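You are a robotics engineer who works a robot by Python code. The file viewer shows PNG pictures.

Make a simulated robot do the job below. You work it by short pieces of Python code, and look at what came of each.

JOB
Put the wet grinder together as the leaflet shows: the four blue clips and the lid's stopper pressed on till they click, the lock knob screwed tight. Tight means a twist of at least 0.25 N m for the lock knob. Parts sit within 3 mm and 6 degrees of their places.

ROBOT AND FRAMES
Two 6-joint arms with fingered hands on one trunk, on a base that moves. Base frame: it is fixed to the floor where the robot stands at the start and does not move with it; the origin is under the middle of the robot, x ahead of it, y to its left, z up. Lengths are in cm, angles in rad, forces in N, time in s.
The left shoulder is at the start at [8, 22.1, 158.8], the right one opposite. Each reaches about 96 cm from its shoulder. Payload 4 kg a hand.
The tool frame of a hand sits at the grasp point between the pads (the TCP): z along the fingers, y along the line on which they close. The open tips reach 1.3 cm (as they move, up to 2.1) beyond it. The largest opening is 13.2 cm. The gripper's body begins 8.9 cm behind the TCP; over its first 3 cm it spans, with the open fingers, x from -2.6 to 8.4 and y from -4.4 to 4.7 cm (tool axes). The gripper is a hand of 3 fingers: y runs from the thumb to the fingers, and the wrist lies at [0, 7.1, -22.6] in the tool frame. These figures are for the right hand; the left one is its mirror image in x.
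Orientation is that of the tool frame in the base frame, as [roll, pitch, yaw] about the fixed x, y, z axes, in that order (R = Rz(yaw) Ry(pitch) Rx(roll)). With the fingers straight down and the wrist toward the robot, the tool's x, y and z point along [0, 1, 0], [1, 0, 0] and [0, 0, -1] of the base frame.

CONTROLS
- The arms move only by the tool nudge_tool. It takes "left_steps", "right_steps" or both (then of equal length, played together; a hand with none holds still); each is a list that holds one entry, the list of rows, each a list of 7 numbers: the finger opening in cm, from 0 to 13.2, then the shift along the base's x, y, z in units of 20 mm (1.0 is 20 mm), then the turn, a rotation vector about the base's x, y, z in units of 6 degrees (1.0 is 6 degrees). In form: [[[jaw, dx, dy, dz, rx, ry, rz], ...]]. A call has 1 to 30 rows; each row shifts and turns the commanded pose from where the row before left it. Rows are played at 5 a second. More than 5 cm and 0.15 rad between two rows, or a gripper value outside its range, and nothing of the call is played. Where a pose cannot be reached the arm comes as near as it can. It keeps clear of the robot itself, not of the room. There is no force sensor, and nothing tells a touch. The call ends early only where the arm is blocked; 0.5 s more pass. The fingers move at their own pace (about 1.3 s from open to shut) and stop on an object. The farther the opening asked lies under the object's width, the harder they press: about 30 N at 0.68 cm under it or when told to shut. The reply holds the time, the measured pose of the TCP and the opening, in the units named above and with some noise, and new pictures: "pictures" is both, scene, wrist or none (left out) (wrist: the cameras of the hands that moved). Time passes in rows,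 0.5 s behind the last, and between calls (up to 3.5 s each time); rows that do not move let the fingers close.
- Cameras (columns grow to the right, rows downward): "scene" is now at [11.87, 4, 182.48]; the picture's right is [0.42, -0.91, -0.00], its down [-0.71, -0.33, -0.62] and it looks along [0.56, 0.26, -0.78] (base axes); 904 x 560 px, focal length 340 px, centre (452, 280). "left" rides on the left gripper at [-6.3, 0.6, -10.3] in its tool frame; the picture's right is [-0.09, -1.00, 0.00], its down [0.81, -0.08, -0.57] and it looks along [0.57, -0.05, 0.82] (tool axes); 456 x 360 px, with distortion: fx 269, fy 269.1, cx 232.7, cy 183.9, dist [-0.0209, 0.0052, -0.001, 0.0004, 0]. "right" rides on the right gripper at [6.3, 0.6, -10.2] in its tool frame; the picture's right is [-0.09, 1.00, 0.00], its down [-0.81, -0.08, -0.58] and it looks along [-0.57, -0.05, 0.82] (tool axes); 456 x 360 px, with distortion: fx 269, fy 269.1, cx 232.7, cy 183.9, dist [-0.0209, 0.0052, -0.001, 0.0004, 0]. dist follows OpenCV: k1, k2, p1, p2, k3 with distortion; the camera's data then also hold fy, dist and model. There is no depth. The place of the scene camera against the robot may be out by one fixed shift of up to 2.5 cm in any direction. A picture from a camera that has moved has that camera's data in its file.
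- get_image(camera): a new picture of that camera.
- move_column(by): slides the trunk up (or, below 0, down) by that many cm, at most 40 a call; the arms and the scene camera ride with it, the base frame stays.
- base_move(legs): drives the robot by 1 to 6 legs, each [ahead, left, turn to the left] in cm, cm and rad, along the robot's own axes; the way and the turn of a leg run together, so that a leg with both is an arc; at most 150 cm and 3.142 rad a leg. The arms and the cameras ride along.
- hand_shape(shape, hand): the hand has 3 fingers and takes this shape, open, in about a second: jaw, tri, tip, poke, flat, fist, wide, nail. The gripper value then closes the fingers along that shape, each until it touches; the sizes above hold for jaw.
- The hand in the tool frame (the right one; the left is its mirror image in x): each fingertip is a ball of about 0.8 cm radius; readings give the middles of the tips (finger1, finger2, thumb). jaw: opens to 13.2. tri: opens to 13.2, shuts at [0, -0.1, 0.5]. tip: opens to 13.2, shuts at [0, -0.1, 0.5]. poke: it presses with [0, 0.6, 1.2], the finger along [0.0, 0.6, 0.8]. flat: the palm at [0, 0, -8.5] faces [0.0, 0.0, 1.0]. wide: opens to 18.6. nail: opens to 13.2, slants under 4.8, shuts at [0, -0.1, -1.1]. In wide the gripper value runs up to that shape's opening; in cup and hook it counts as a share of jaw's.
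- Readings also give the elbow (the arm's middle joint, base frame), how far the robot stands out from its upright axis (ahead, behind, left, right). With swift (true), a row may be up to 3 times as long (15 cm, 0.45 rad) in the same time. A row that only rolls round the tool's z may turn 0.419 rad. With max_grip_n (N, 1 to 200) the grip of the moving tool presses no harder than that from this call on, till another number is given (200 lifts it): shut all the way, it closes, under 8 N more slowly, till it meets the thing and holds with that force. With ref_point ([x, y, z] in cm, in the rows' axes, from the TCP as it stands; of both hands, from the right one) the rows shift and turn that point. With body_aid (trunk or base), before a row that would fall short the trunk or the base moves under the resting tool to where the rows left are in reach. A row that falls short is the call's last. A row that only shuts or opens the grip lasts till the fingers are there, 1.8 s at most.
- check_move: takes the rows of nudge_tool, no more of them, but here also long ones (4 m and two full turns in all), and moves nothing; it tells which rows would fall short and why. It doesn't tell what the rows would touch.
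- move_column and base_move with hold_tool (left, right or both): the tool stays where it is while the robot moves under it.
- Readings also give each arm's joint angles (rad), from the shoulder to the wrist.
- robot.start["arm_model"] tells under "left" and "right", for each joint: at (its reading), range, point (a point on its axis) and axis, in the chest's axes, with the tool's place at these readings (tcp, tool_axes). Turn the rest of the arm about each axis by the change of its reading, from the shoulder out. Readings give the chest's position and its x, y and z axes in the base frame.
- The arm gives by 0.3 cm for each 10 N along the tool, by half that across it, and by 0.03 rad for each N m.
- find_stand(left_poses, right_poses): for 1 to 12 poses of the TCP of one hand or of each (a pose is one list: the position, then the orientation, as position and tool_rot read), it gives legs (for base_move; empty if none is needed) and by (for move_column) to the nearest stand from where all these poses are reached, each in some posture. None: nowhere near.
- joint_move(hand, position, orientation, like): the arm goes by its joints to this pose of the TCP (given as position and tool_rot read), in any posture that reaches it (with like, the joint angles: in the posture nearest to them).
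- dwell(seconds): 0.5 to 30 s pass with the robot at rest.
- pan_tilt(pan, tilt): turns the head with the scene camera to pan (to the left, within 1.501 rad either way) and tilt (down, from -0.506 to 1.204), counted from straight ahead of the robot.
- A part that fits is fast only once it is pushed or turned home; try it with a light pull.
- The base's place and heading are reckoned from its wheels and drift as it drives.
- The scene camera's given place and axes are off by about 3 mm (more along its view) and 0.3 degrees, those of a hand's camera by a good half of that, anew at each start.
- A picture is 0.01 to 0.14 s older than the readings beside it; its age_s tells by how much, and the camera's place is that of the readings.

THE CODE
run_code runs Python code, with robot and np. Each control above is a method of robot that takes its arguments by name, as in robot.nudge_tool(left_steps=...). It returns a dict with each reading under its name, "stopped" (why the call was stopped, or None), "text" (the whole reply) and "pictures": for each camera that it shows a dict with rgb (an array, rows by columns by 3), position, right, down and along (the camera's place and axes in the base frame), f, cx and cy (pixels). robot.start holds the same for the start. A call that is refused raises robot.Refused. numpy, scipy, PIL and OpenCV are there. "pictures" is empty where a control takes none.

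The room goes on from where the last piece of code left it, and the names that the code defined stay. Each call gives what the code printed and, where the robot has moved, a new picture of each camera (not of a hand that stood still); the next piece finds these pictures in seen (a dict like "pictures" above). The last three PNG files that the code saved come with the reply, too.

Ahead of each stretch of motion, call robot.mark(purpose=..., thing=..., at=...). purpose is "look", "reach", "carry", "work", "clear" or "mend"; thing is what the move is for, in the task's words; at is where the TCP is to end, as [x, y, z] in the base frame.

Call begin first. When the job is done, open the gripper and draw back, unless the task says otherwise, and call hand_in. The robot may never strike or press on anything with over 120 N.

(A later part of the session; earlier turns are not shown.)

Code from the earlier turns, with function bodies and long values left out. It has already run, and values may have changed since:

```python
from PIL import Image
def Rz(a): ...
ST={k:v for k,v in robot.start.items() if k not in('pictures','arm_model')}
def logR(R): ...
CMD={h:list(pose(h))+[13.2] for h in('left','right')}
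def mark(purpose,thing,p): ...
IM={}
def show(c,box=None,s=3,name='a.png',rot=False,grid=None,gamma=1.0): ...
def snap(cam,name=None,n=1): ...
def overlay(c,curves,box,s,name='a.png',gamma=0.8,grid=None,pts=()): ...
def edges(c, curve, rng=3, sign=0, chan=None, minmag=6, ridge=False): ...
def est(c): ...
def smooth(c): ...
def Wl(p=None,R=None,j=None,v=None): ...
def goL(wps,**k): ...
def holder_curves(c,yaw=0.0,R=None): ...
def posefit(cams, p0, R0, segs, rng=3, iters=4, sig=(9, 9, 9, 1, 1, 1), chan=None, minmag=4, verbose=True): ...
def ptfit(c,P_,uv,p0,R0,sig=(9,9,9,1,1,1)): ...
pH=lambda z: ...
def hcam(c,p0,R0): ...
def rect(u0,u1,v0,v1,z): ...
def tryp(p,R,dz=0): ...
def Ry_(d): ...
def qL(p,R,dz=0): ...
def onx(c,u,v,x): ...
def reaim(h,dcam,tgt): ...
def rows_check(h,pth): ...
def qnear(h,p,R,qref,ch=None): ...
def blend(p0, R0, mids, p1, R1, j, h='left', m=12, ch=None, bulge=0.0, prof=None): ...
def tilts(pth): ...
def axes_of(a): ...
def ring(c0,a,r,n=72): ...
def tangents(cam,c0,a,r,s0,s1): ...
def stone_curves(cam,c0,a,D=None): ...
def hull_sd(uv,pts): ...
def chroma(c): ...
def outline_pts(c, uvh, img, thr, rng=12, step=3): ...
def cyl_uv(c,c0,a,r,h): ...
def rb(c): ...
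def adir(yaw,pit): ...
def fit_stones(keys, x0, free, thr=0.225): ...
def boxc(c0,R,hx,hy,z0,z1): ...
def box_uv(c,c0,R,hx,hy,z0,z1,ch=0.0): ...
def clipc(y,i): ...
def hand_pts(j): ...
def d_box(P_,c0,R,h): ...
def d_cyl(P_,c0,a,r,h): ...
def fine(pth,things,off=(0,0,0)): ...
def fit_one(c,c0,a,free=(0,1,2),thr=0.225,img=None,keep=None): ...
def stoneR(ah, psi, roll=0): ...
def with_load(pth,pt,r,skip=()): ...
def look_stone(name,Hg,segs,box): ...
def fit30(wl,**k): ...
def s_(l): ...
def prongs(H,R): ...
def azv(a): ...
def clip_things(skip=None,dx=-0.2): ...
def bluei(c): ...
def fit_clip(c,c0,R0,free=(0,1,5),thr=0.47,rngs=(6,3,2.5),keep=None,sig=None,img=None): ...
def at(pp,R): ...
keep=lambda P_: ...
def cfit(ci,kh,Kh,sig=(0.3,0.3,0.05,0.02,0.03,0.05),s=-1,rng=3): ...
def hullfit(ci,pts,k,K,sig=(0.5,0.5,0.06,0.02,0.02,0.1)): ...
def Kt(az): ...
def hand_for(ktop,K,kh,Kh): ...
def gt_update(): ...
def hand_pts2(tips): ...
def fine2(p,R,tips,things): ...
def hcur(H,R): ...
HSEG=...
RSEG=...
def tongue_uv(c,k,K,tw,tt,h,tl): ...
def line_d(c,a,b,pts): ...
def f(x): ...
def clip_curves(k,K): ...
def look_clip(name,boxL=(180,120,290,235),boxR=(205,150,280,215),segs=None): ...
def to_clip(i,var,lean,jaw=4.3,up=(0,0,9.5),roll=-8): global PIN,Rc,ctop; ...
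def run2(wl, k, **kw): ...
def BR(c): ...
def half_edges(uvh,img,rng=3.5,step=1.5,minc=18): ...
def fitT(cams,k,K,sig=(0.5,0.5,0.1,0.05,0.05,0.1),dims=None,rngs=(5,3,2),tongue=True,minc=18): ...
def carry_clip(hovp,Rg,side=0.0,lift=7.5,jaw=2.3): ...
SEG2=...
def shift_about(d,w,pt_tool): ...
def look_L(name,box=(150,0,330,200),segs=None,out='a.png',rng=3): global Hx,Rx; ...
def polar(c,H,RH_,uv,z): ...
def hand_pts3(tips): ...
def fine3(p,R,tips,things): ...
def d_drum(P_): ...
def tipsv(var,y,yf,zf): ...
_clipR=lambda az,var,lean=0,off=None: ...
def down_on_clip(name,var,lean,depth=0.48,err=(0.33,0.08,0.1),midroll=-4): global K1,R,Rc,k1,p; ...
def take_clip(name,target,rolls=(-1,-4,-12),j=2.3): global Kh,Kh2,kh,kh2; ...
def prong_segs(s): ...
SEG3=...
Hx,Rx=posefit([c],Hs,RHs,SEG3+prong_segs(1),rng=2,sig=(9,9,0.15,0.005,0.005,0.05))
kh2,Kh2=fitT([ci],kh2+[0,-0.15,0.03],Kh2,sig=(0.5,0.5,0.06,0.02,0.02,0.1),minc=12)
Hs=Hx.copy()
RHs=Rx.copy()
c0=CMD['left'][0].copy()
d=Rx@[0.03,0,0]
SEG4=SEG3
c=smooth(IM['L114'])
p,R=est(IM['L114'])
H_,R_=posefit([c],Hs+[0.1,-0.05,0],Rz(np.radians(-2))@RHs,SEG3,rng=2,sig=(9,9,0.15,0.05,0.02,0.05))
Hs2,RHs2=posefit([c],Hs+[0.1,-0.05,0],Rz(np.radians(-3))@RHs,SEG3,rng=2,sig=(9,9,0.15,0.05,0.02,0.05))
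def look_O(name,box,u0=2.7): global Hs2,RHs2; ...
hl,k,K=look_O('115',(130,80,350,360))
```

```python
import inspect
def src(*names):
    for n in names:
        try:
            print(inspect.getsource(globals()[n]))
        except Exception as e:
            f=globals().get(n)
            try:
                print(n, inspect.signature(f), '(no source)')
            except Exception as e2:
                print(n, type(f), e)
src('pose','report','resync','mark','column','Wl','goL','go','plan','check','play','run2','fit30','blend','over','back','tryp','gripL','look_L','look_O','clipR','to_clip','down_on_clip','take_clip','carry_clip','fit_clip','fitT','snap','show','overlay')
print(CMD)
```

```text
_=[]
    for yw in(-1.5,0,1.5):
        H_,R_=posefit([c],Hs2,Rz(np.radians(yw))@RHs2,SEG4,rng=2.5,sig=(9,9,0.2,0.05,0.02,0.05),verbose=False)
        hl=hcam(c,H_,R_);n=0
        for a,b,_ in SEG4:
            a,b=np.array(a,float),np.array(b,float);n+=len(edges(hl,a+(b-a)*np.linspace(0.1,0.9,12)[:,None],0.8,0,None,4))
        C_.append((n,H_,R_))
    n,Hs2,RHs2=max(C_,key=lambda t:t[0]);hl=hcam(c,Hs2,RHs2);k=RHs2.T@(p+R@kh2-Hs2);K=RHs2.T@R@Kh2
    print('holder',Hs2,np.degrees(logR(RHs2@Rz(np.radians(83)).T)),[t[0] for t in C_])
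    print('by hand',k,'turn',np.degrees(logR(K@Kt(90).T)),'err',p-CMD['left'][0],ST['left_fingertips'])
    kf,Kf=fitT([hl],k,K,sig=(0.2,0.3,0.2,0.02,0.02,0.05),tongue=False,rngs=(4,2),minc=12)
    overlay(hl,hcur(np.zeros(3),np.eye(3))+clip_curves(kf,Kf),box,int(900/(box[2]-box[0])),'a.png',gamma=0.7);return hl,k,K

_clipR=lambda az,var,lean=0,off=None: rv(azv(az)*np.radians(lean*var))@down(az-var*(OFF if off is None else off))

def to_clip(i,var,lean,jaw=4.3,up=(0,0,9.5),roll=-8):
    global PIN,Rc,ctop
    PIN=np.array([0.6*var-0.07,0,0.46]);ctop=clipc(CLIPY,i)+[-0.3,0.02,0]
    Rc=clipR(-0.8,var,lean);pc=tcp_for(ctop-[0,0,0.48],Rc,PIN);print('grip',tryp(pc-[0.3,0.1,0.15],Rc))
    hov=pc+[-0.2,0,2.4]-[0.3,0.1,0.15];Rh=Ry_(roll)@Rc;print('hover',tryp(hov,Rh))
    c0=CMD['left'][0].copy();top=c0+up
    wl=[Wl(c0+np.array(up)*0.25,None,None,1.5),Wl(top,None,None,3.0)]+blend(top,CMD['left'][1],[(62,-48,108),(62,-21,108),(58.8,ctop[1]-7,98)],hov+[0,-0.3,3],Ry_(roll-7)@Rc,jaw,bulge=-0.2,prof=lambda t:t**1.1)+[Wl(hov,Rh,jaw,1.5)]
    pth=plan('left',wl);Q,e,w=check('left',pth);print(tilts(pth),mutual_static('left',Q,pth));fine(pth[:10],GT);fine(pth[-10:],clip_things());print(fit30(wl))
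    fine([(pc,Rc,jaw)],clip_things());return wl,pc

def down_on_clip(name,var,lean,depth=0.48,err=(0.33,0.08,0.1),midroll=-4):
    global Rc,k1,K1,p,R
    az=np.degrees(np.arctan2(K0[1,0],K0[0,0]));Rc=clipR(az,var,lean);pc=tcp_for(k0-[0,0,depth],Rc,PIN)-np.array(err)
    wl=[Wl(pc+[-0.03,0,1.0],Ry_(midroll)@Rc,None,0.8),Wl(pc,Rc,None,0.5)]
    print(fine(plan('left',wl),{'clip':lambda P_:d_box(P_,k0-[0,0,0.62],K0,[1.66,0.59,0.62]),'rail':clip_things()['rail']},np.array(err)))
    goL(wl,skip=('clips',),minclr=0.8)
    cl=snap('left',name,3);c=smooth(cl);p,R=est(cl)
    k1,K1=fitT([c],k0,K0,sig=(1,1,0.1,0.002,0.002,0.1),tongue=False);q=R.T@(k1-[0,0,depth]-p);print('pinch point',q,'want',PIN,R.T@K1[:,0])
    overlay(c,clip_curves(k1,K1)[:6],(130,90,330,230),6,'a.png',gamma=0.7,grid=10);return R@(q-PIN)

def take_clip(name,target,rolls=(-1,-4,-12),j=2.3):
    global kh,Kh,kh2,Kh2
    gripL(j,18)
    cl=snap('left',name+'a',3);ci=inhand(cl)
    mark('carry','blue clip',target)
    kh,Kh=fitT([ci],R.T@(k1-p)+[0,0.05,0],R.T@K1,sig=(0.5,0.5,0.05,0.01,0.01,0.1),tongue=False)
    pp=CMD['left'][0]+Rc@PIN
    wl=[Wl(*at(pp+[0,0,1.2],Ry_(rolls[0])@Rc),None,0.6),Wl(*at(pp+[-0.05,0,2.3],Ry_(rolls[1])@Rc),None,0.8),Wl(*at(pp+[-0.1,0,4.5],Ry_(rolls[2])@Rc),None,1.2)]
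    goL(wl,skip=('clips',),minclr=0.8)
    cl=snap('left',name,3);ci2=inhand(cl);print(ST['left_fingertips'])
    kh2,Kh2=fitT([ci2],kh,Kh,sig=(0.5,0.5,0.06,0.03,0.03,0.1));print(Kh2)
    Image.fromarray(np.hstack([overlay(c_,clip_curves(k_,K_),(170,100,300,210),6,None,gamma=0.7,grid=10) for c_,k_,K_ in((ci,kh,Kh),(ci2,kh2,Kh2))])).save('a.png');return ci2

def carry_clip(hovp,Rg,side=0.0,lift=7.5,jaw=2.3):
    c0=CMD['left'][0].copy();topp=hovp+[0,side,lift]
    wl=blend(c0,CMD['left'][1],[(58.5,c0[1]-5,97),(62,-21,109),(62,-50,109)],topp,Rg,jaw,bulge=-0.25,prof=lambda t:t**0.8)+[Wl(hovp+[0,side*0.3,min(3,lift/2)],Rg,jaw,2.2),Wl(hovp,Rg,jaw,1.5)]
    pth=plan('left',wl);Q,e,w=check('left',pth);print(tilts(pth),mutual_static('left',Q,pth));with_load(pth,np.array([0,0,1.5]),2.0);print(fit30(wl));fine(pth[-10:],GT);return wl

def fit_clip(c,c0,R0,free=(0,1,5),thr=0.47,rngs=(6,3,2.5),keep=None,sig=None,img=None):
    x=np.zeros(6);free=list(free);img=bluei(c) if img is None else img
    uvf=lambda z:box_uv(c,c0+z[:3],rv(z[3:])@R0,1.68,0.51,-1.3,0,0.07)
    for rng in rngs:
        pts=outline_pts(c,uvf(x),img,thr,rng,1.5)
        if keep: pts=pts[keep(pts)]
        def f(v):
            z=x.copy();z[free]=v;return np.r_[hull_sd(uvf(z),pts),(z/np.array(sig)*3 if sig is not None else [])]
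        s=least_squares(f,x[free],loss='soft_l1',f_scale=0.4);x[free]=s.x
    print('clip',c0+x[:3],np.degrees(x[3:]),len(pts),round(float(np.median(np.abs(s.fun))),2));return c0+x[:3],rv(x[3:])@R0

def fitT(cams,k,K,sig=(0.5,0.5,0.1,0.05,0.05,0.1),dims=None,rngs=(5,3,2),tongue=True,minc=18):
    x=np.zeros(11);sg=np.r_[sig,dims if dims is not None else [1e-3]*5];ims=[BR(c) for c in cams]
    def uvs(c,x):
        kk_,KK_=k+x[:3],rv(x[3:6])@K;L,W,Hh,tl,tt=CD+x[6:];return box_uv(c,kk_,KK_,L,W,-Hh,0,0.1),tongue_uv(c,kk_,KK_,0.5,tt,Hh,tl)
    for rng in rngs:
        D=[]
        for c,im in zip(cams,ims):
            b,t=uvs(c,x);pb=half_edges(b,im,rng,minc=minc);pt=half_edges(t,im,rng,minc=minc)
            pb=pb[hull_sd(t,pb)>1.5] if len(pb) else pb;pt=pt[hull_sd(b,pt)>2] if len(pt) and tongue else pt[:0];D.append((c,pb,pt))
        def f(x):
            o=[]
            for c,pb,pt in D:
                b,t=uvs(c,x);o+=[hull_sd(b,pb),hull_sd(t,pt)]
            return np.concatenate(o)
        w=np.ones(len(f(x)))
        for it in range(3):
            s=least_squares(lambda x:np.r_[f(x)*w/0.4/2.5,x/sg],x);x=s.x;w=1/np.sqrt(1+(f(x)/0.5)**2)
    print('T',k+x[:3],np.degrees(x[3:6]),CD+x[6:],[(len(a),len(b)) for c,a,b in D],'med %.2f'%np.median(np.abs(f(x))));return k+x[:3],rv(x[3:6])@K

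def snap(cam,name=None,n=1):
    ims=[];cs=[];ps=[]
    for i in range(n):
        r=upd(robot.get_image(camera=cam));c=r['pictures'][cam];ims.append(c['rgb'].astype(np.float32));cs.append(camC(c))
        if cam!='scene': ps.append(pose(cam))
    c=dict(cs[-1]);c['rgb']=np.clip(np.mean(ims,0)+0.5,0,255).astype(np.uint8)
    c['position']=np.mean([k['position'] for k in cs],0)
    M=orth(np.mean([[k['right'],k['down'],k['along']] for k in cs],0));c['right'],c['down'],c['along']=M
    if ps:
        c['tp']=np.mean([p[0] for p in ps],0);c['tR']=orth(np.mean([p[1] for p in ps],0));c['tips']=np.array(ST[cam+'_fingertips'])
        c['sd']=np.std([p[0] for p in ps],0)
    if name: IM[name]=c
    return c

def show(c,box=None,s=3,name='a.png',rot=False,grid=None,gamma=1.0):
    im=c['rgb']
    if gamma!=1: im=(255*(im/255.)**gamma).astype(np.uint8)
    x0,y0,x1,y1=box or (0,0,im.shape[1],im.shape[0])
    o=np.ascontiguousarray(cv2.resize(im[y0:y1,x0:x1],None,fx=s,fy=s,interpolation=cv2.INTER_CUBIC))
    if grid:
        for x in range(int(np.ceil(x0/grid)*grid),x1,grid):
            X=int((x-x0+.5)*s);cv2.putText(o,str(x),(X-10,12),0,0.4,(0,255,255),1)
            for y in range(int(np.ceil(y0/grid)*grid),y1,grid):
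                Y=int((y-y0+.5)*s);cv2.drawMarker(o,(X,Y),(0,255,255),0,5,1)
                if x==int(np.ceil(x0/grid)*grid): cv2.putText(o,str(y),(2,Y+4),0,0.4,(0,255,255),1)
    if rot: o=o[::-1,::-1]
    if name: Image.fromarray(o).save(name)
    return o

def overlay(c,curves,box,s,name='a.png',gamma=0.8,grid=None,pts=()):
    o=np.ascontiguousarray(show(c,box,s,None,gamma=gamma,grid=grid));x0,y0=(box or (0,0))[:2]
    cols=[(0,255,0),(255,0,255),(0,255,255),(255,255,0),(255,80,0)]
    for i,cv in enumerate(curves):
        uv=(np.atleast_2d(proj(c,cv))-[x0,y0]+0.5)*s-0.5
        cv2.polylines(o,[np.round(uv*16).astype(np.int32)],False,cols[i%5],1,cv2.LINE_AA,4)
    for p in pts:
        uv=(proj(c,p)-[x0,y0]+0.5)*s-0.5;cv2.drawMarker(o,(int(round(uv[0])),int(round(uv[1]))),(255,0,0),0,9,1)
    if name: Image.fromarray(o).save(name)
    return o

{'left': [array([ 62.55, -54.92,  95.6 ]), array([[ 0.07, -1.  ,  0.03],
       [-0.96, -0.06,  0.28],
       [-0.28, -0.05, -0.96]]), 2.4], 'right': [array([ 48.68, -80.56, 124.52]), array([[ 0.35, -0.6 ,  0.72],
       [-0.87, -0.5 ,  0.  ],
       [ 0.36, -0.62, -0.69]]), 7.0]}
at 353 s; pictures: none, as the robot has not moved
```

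```python
c0=CMD['left'][0].copy()
mark('work','blue clip',np.r_[c0[:2],97.35])
wl=[Wl(np.r_[c0[:2],96.8],None,None,0.5),Wl(np.r_[c0[:2],97.35],None,None,0.3)]
goL(wl,skip=('gdrum','shaft'),minclr=0.0)
hl,k,K=look_O('116',(150,60,330,240))
print(ST['left_gripper_width'])
show(IM['R116'],None,2,'b.png',gamma=0.7);
```

```text
left rows 7 ikerr 0.00@1 margins [1.48 1.29 0.27 2.   0.77 1.06] maxdq 0.06 qend [-0.39  0.79  0.53 -0.83 -1.24 -1.94] {}
left at [ 62.83 -54.9   97.45] err [0.28 0.02 0.1 ] rot [ 0.3  -0.11 -0.06] jaw 2.55 t 355.2
holder [ 61.72 -63.21  95.93] [-0.94 -3.23  0.38] [58, 90, 88]
by hand [ 9.16 -0.12  1.98] turn [ 3.21 -1.81 -0.96] err [0.27 0.09 0.12] [[-1.24, 2.25, 0.62], [1.21, 1.87, 0.46], [-0.05, -2.3, 0.44]]
T [ 9.19 -0.08  2.02] [-0.16  0.01 -0.6 ] [1.66 0.59 1.24 1.73 0.42] [(83, 0)] med 0.09
2.55
at 355 s; pictures: scene, left, a.png, b.png
```

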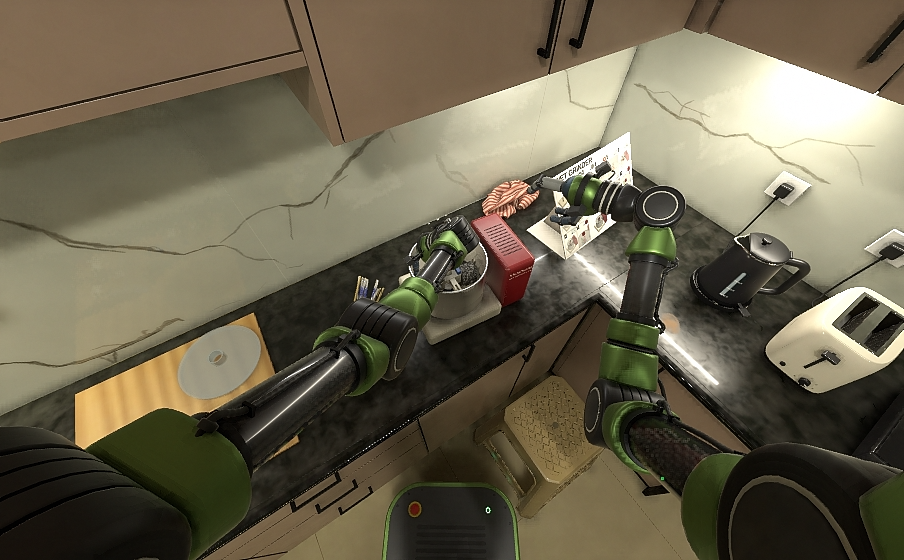

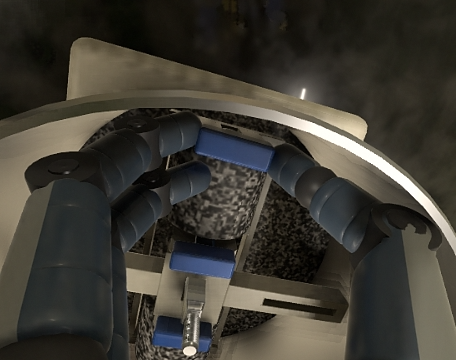

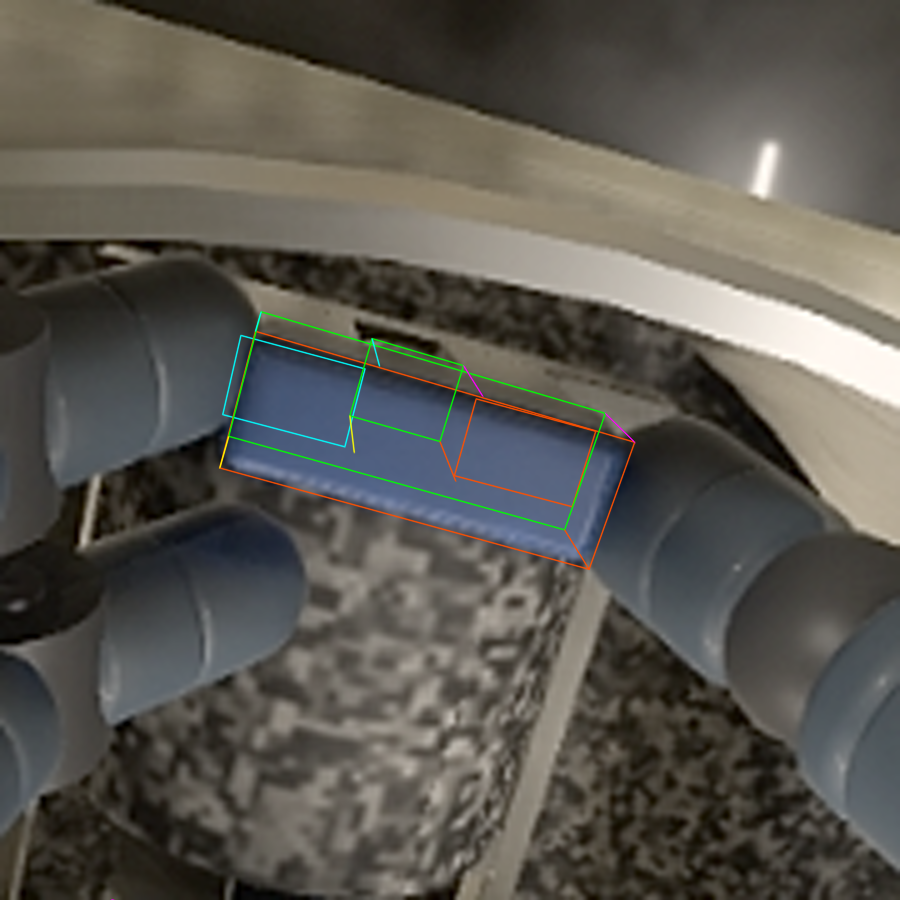

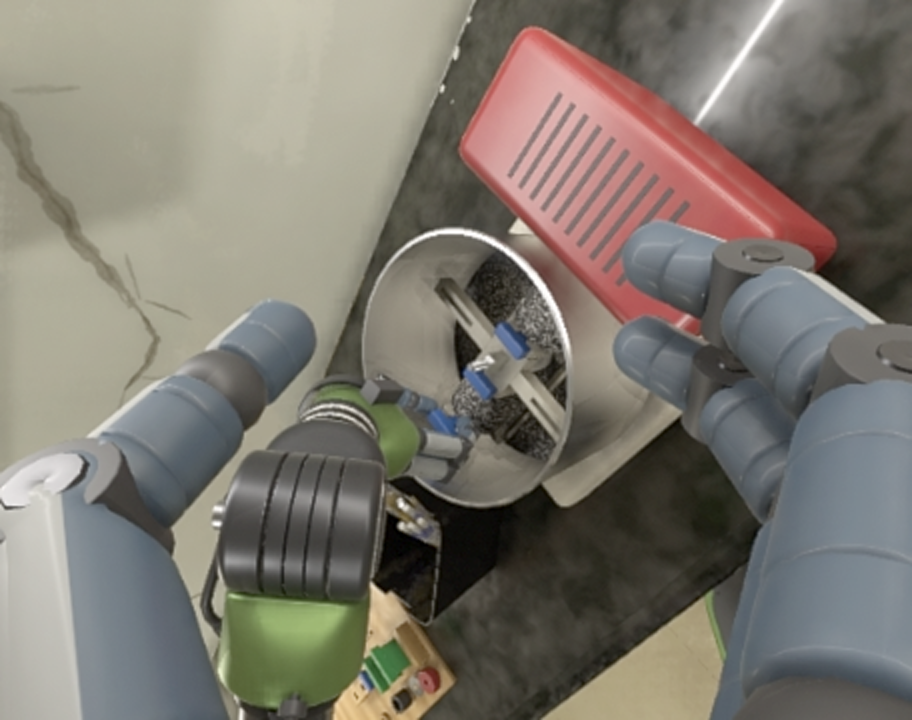

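```python
print(len(SEG2),len(SEG3),len(SEG4),len(HSEG),len(RSEG))
for s in SEG4: print(s)
print()
for s in RSEG: print(s)
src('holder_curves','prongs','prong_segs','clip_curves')
cr=smooth(IM['R116']);cl=smooth(IM['L116'])
a=overlay(cl,hcur(Hs2,RHs2),(100,90,400,360),3,None,gamma=0.7)
Image.fromarray(a).save('a.png')
overlay(cr,hcur(Hs2,RHs2),(200,120,300,240),8,'b.png',gamma=0.7);
show(cl,(100,90,400,360),4,'c.png',gamma=0.6);
```

```text
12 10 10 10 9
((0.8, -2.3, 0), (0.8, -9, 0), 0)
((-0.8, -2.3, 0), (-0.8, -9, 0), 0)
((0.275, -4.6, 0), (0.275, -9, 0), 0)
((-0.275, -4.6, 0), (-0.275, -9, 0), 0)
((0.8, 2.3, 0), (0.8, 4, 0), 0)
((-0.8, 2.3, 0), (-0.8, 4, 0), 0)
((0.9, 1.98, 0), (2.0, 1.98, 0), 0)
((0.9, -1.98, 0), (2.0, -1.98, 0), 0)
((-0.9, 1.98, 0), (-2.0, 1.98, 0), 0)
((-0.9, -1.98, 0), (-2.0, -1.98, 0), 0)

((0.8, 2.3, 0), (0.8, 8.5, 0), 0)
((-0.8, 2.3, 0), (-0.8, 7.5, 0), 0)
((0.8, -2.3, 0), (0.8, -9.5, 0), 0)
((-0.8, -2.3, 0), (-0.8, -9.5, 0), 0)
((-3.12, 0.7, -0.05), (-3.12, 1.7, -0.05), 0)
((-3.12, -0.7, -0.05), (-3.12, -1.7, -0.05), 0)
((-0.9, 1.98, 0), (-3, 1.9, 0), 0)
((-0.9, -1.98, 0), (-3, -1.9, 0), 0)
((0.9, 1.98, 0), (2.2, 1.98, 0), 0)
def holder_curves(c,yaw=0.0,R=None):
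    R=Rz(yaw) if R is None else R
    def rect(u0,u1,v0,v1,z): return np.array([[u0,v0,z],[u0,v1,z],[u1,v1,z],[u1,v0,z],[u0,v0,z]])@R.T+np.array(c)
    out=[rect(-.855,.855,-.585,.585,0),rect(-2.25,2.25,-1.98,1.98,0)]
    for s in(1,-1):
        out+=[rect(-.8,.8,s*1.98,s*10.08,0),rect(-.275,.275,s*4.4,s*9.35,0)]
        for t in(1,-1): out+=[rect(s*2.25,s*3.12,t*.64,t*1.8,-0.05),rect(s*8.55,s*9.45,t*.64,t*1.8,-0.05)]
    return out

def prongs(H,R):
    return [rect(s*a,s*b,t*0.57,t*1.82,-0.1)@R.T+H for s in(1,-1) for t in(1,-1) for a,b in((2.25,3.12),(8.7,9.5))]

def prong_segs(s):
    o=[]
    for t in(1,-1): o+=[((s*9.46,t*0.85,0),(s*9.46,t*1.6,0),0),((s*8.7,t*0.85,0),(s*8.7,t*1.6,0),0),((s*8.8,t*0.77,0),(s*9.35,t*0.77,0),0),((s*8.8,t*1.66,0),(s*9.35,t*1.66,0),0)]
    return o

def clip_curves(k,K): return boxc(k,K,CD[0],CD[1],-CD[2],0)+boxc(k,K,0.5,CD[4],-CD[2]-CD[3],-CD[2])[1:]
at 355 s; pictures: a.png, b.png, c.png
```

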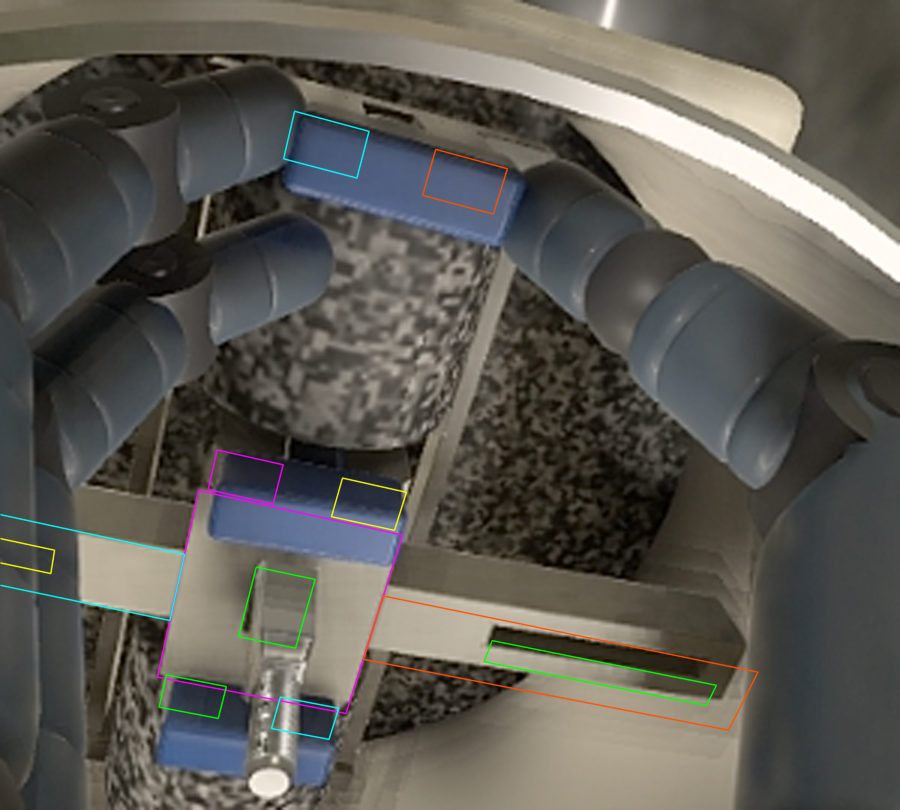

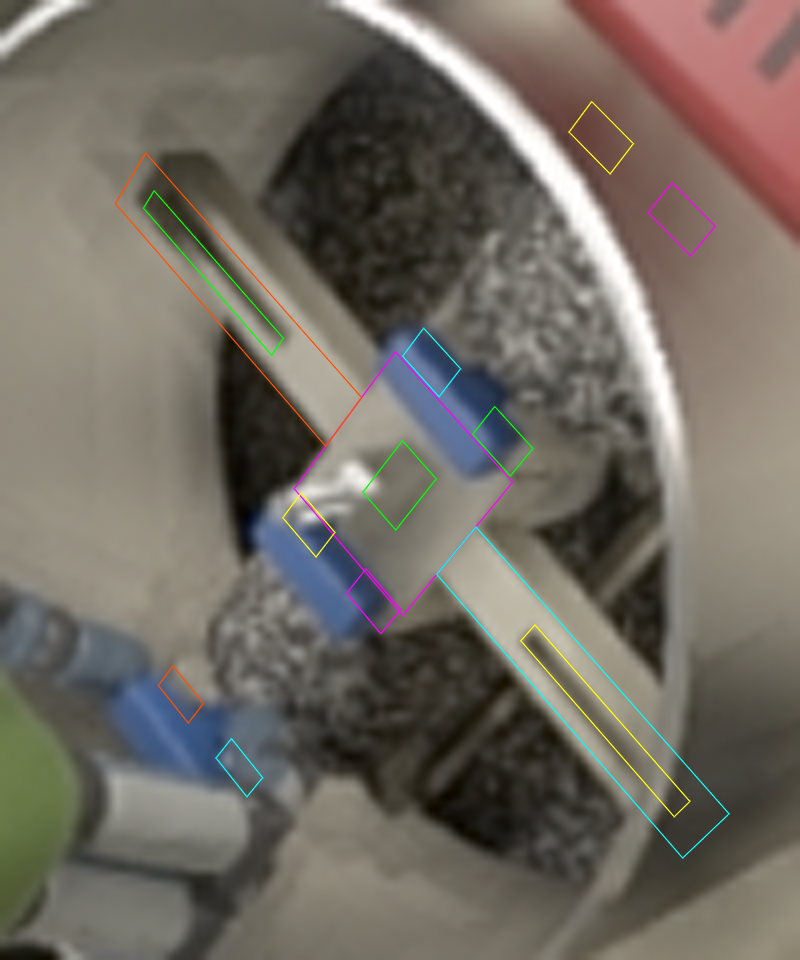

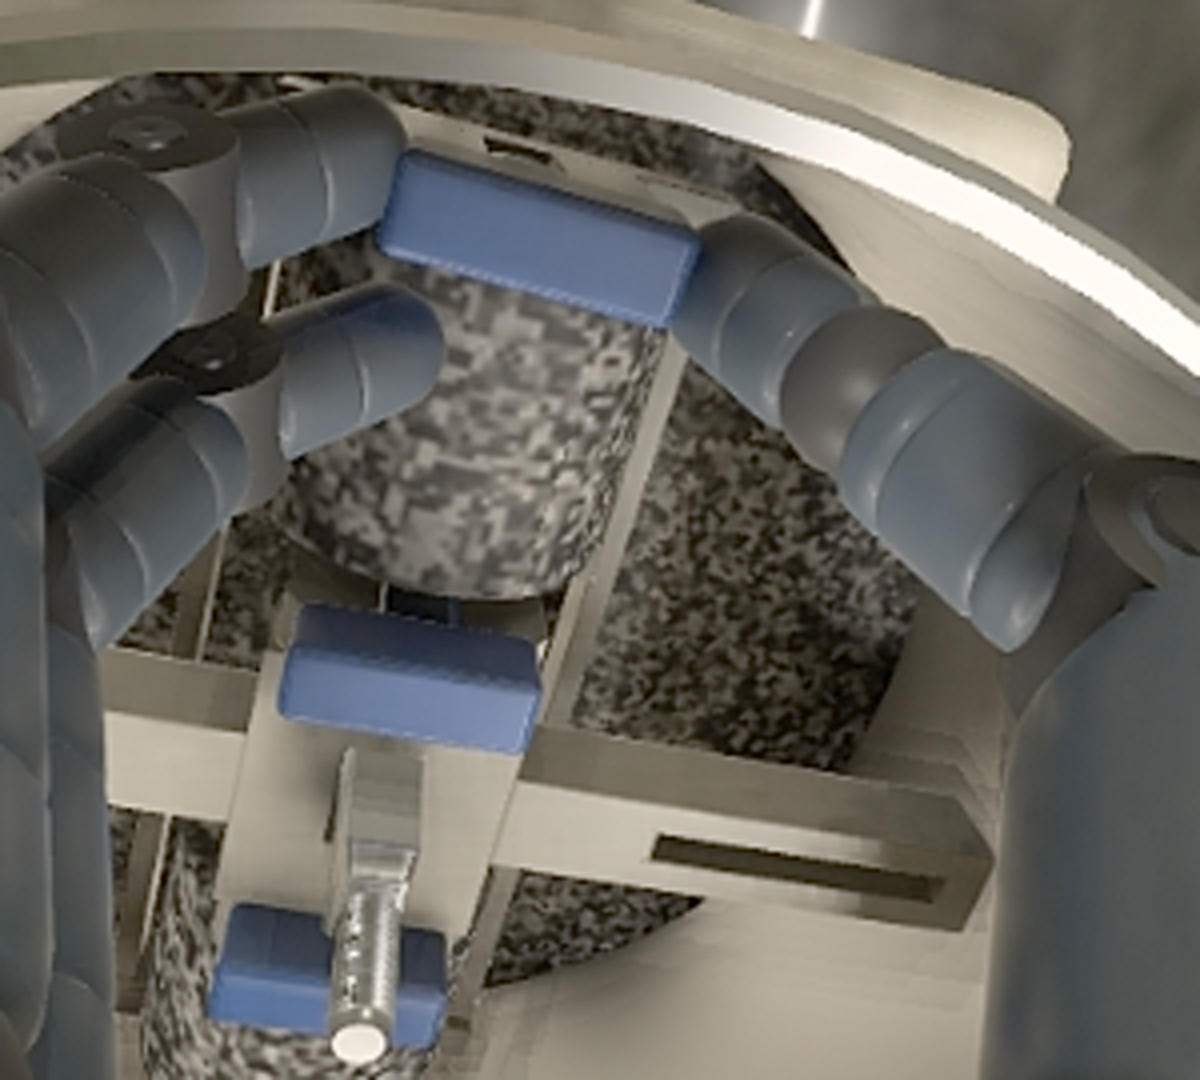

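```python
def refit(c,H0,R0,segs,yaws=(-2,-1,0,1,2),sig=(9,9,0.1,0.01,0.01,0.05)):
    C_=[]
    for yw in yaws:
        H_,R_=posefit([c],H0,Rz(np.radians(yw))@R0,segs,rng=2.5,sig=sig,verbose=False)
        hl=hcam(c,H_,R_);n=0
        for a,b,_ in segs:
            a,b=np.array(a,float),np.array(b,float);n+=len(edges(hl,a+(b-a)*np.linspace(0.1,0.9,12)[:,None],0.8,0,None,4))
        C_.append((n,H_,R_));print(n,H_,np.degrees(logR(R_@Rz(np.radians(83)).T)))
    return max(C_,key=lambda t:t[0])[1:]
Hn,Rn=refit(cl,np.array([61.7,-63.12,95.78]),Rz(np.radians(83)),SEG4)
overlay(cl,hcur(Hn,Rn),(100,90,400,360),4,'a.png',gamma=0.7);
Hr,Rr=refit(cr,np.array([61.78,-63.28,95.78]),Rz(np.radians(83)),RSEG[:4])
overlay(cr,hcur(Hr,Rr),(200,120,300,240),8,'b.png',gamma=0.7);
p,R=est(IM['L116']);k=Rn.T@(p+R@kh2-Hn);K=Rn.T@R@Kh2
print(k,np.degrees(logR(K@Kt(90).T)),k+K@[0,0,-2.97])
```

```text
112 [ 61.74 -63.14  95.81] [ 0.09 -0.02  0.57]
112 [ 61.74 -63.14  95.81] [ 0.09 -0.04  0.59]
112 [ 61.74 -63.14  95.81] [ 0.09 -0.06  0.61]
113 [ 61.74 -63.14  95.81] [ 0.09 -0.09  0.63]
113 [ 61.74 -63.14  95.81] [ 0.08 -0.12  0.66]
48 [ 61.74 -63.22  95.79] [ 0.07 -0.07  0.23]
48 [ 61.76 -63.22  95.79] [ 0.07 -0.04  0.27]
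48 [ 61.78 -63.22  95.79] [ 0.08 -0.02  0.31]
48 [ 61.8  -63.22  95.79] [0.08 0.01 0.34]
48 [ 61.82 -63.23  95.79] [0.09 0.03 0.41]
[ 9.11 -0.04  2.  ] [-0.04 -1.19 -1.18] [ 9.17 -0.04 -0.97]
at 355 s; pictures: a.png, b.png
```

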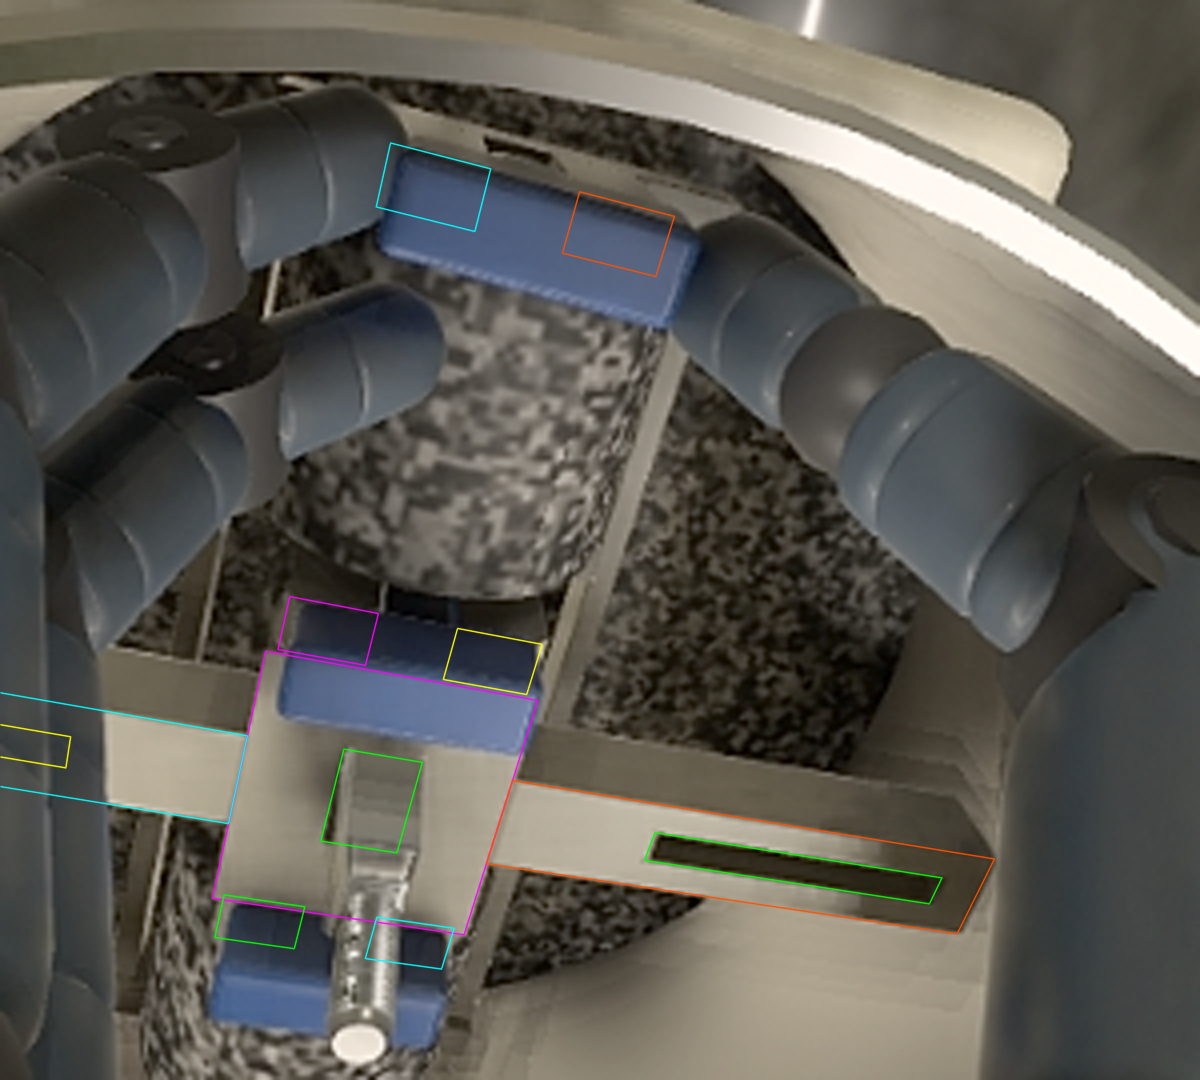

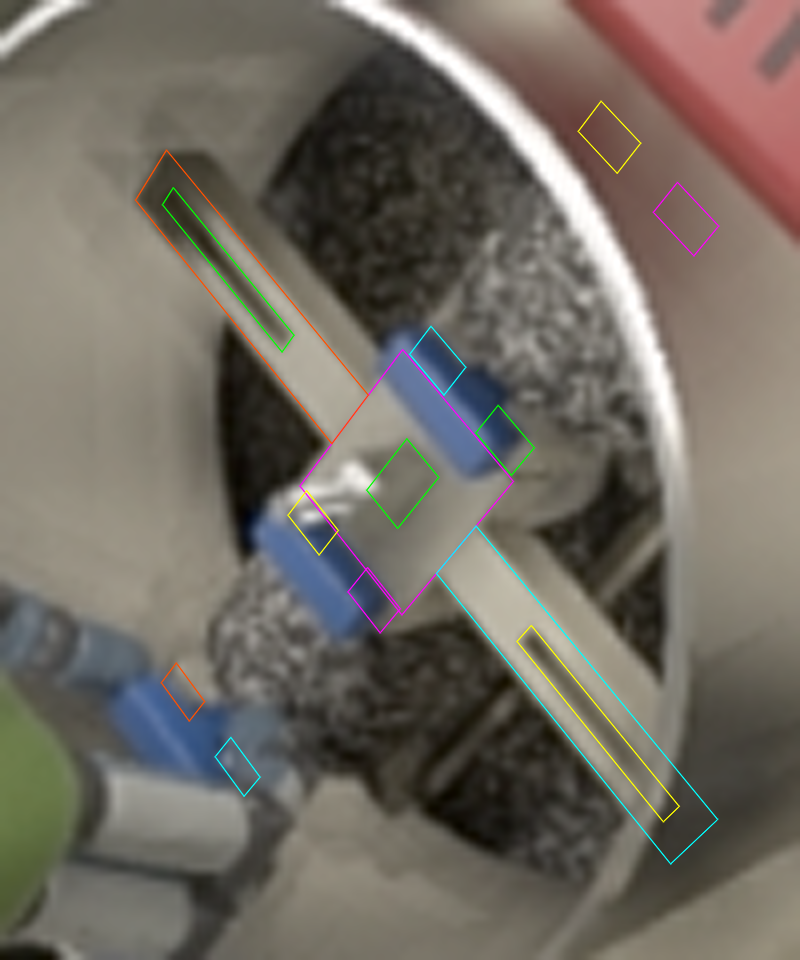

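```python
print(list(IM)[-14:])
outs=[]
for nm in ['L112','L113','L114','L115','L116']:
    if nm not in IM: continue
    c=smooth(IM[nm]);print(nm,IM[nm]['tp'],IM[nm]['tips'].tolist())
    import io,contextlib
    with contextlib.redirect_stdout(io.StringIO()):
        H_,R_=refit(c,np.array([61.74,-63.14,95.80]),Rz(np.radians(83)),SEG4,yaws=(-2,-1,0,1),sig=(9,9,0.1,0.02,0.01,0.05))
    print('  holder',H_,np.degrees(logR(R_@Rz(np.radians(83)).T)))
    p,R=est(IM[nm]);k=R_.T@(p+R@kh2-H_);K=R_.T@R@Kh2;hl=hcam(c,H_,R_)
    print('  by hand',k,np.degrees(logR(K@Kt(90).T)))
    kf,Kf=fitT([hl],k,K,sig=(0.2,0.3,0.2,0.02,0.02,0.05),tongue=False,rngs=(4,2),minc=12)
    outs.append(overlay(hl,hcur(np.zeros(3),np.eye(3))+clip_curves(kf,Kf)[:2],(130,90,380,340),3,None,gamma=0.7))
Image.fromarray(np.hstack(outs[-4:-2])).save('a.png');Image.fromarray(np.hstack(outs[-2:])).save('b.png')
```

```text
['R108', 'L109', 'L110', 'L111a', 'L111', 'L112', 'R112', 'L113', 'L114', 'R114', 'L115', 'R115', 'L116', 'R116']
L112 [ 62.85 -55.8   99.18] [[-1.24, 2.25, 0.62], [1.19, 1.67, 0.41], [0.01, -2.25, 0.4]]
  holder [ 61.67 -63.08  95.83] [0.66 0.05 0.27]
  by hand [ 8.23 -0.1   3.61] [-0.16 -0.55 -0.88]
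T [ 8.22 -0.1   3.6 ] [-0.01 -0.    0.02] [1.66 0.59 1.24 1.73 0.42] [(85, 0)] med 0.10
L113 [ 62.77 -54.9   97.43] [[-1.24, 2.25, 0.62], [1.2, 1.54, 0.45], [0.01, -2.25, 0.4]]
  holder [ 61.64 -63.08  95.83] [0.42 0.03 0.22]
  by hand [ 9.02 -0.    1.81] [-0.12 -0.84 -0.82]
T [9.01 0.01 1.81] [-0.07 -0.01 -0.14] [1.66 0.59 1.24 1.73 0.42] [(83, 0)] med 0.10
L114 [ 62.96 -55.04  96.83] [[-1.24, 2.25, 0.62], [1.21, 1.02, 0.01], [0.01, -2.25, 0.4]]
  holder [ 61.75 -63.24  95.85] [-0.86 -0.2  -2.32]
  by hand [9.07 0.34 1.46] [ 0.22 -1.81  1.62]
T [9.05 0.38 1.48] [ 0.06 -0.   -0.96] [1.66 0.59 1.24 1.73 0.42] [(85, 0)] med 0.11
L115 [ 62.94 -55.02  96.68] [[-1.24, 2.25, 0.62], [1.19, 0.7, -0.19], [0.01, -2.09, 0.41]]
  holder [ 61.66 -63.11  95.79] [-0.35 -0.03 -1.26]
  by hand [ 9.01 -0.01  1.27] [-0.25 -1.26  0.56]
T [9.04 0.05 1.37] [ 0.25 -0.04 -1.91] [1.66 0.59 1.24 1.73 0.42] [(83, 0)] med 0.11
L116 [ 62.83 -54.9   97.45] [[-1.24, 2.25, 0.62], [1.21, 1.87, 0.46], [-0.05, -2.3, 0.44]]
  holder [ 61.74 -63.12  95.84] [ 0.27 -0.04  0.57]
  by hand [ 9.09 -0.03  1.94] [-0.11 -1.01 -1.12]
T [9.13 0.01 1.98] [-0.17  0.   -0.59] [1.66 0.59 1.24 1.73 0.42] [(83, 0)] med 0.09
at 355 s; pictures: a.png, b.png
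```

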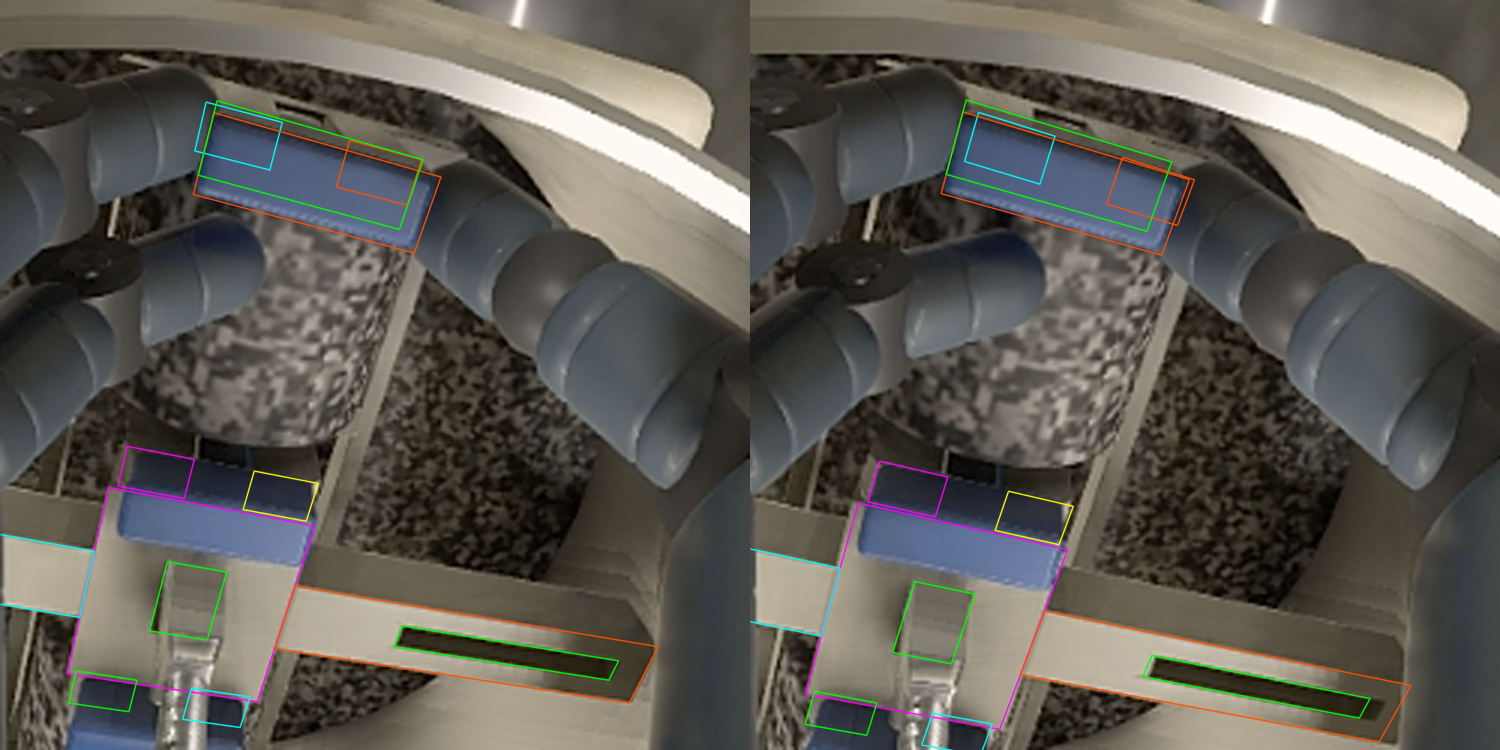

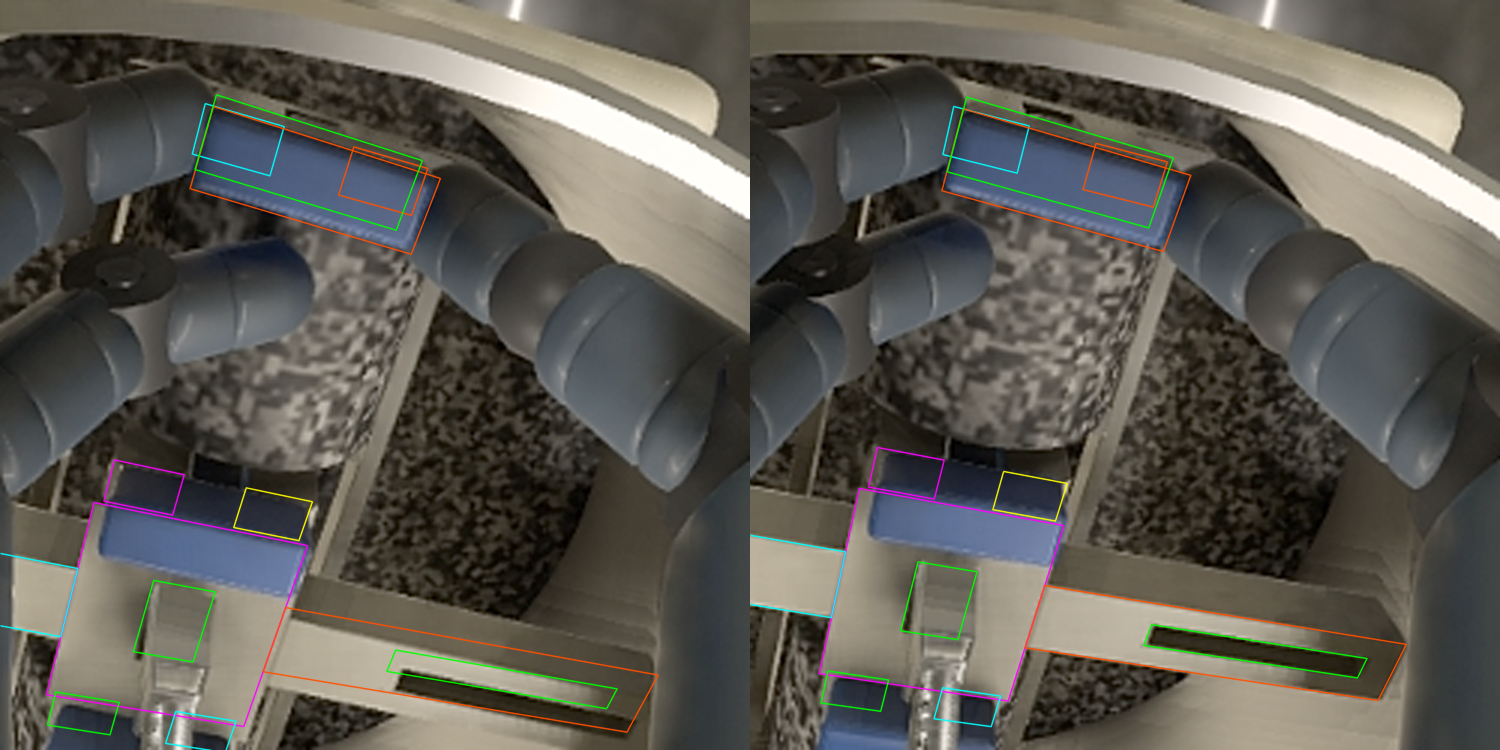

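```python
outs=[]
for nm in ['L114','L115']:
    c=smooth(IM[nm])
    H_,R_=refit(c,np.array([61.74,-63.14,95.80]),Rz(np.radians(83)),SEG4,yaws=(-8,-7,-6,-5,-4,-3),sig=(9,9,0.1,0.02,0.01,0.05))
    p,R=est(IM[nm]);k=R_.T@(p+R@kh2-H_);K=R_.T@R@Kh2;hl=hcam(c,H_,R_)
    print('  by hand',k,np.degrees(logR(K@Kt(90).T)))
    kf,Kf=fitT([hl],k,K,sig=(0.2,0.3,0.2,0.02,0.02,0.05),tongue=False,rngs=(4,2),minc=12)
    outs.append(overlay(hl,hcur(np.zeros(3),np.eye(3))+clip_curves(kf,Kf)[:2],(130,90,380,340),3,None,gamma=0.7))
Image.fromarray(np.hstack(outs[-2:])).save('a.png')
Image.fromarray(np.hstack([show(IM[n],(180,100,300,200),6,None,gamma=0.6) for n in ('L115','L116')])).save('b.png')
Image.fromarray(np.hstack([show(IM[n],(190,130,290,240),7,None,gamma=0.7) for n in ('R115','R116')])).save('c.png')
```

```text
57 [ 61.78 -63.45  95.8 ] [-0.2  -0.02 -5.59]
33 [ 61.74 -62.96  95.8 ] [-0.06 -0.01 -8.77]
85 [ 61.75 -63.24  95.85] [-0.88 -0.11 -2.4 ]
85 [ 61.75 -63.24  95.85] [-0.86 -0.13 -2.39]
85 [ 61.75 -63.24  95.85] [-0.86 -0.15 -2.37]
85 [ 61.75 -63.24  95.85] [-0.85 -0.17 -2.35]
  by hand [9.07 0.36 1.47] [ 0.14 -1.83  1.7 ]
T [9.05 0.4  1.49] [ 0.06 -0.   -0.96] [1.66 0.59 1.24 1.73 0.42] [(85, 0)] med 0.11
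83 [ 61.7  -63.25  95.84] [-1.66 -0.18 -4.15]
83 [ 61.7  -63.25  95.84] [-1.69 -0.2  -4.12]
83 [ 61.7  -63.25  95.84] [-1.67 -0.22 -4.11]
83 [ 61.7  -63.25  95.84] [-1.69 -0.24 -4.09]
83 [ 61.7  -63.25  95.84] [-1.69 -0.25 -4.07]
55 [ 61.8  -63.12  95.81] [-0.23  0.04 -1.35]
  by hand [9.09 0.5  1.43] [ 0.09 -2.55  3.45]
T [9.12 0.57 1.53] [ 0.26 -0.03 -1.89] [1.66 0.59 1.24 1.73 0.42] [(83, 0)] med 0.11
at 355 s; pictures: a.png, b.png, c.png
```

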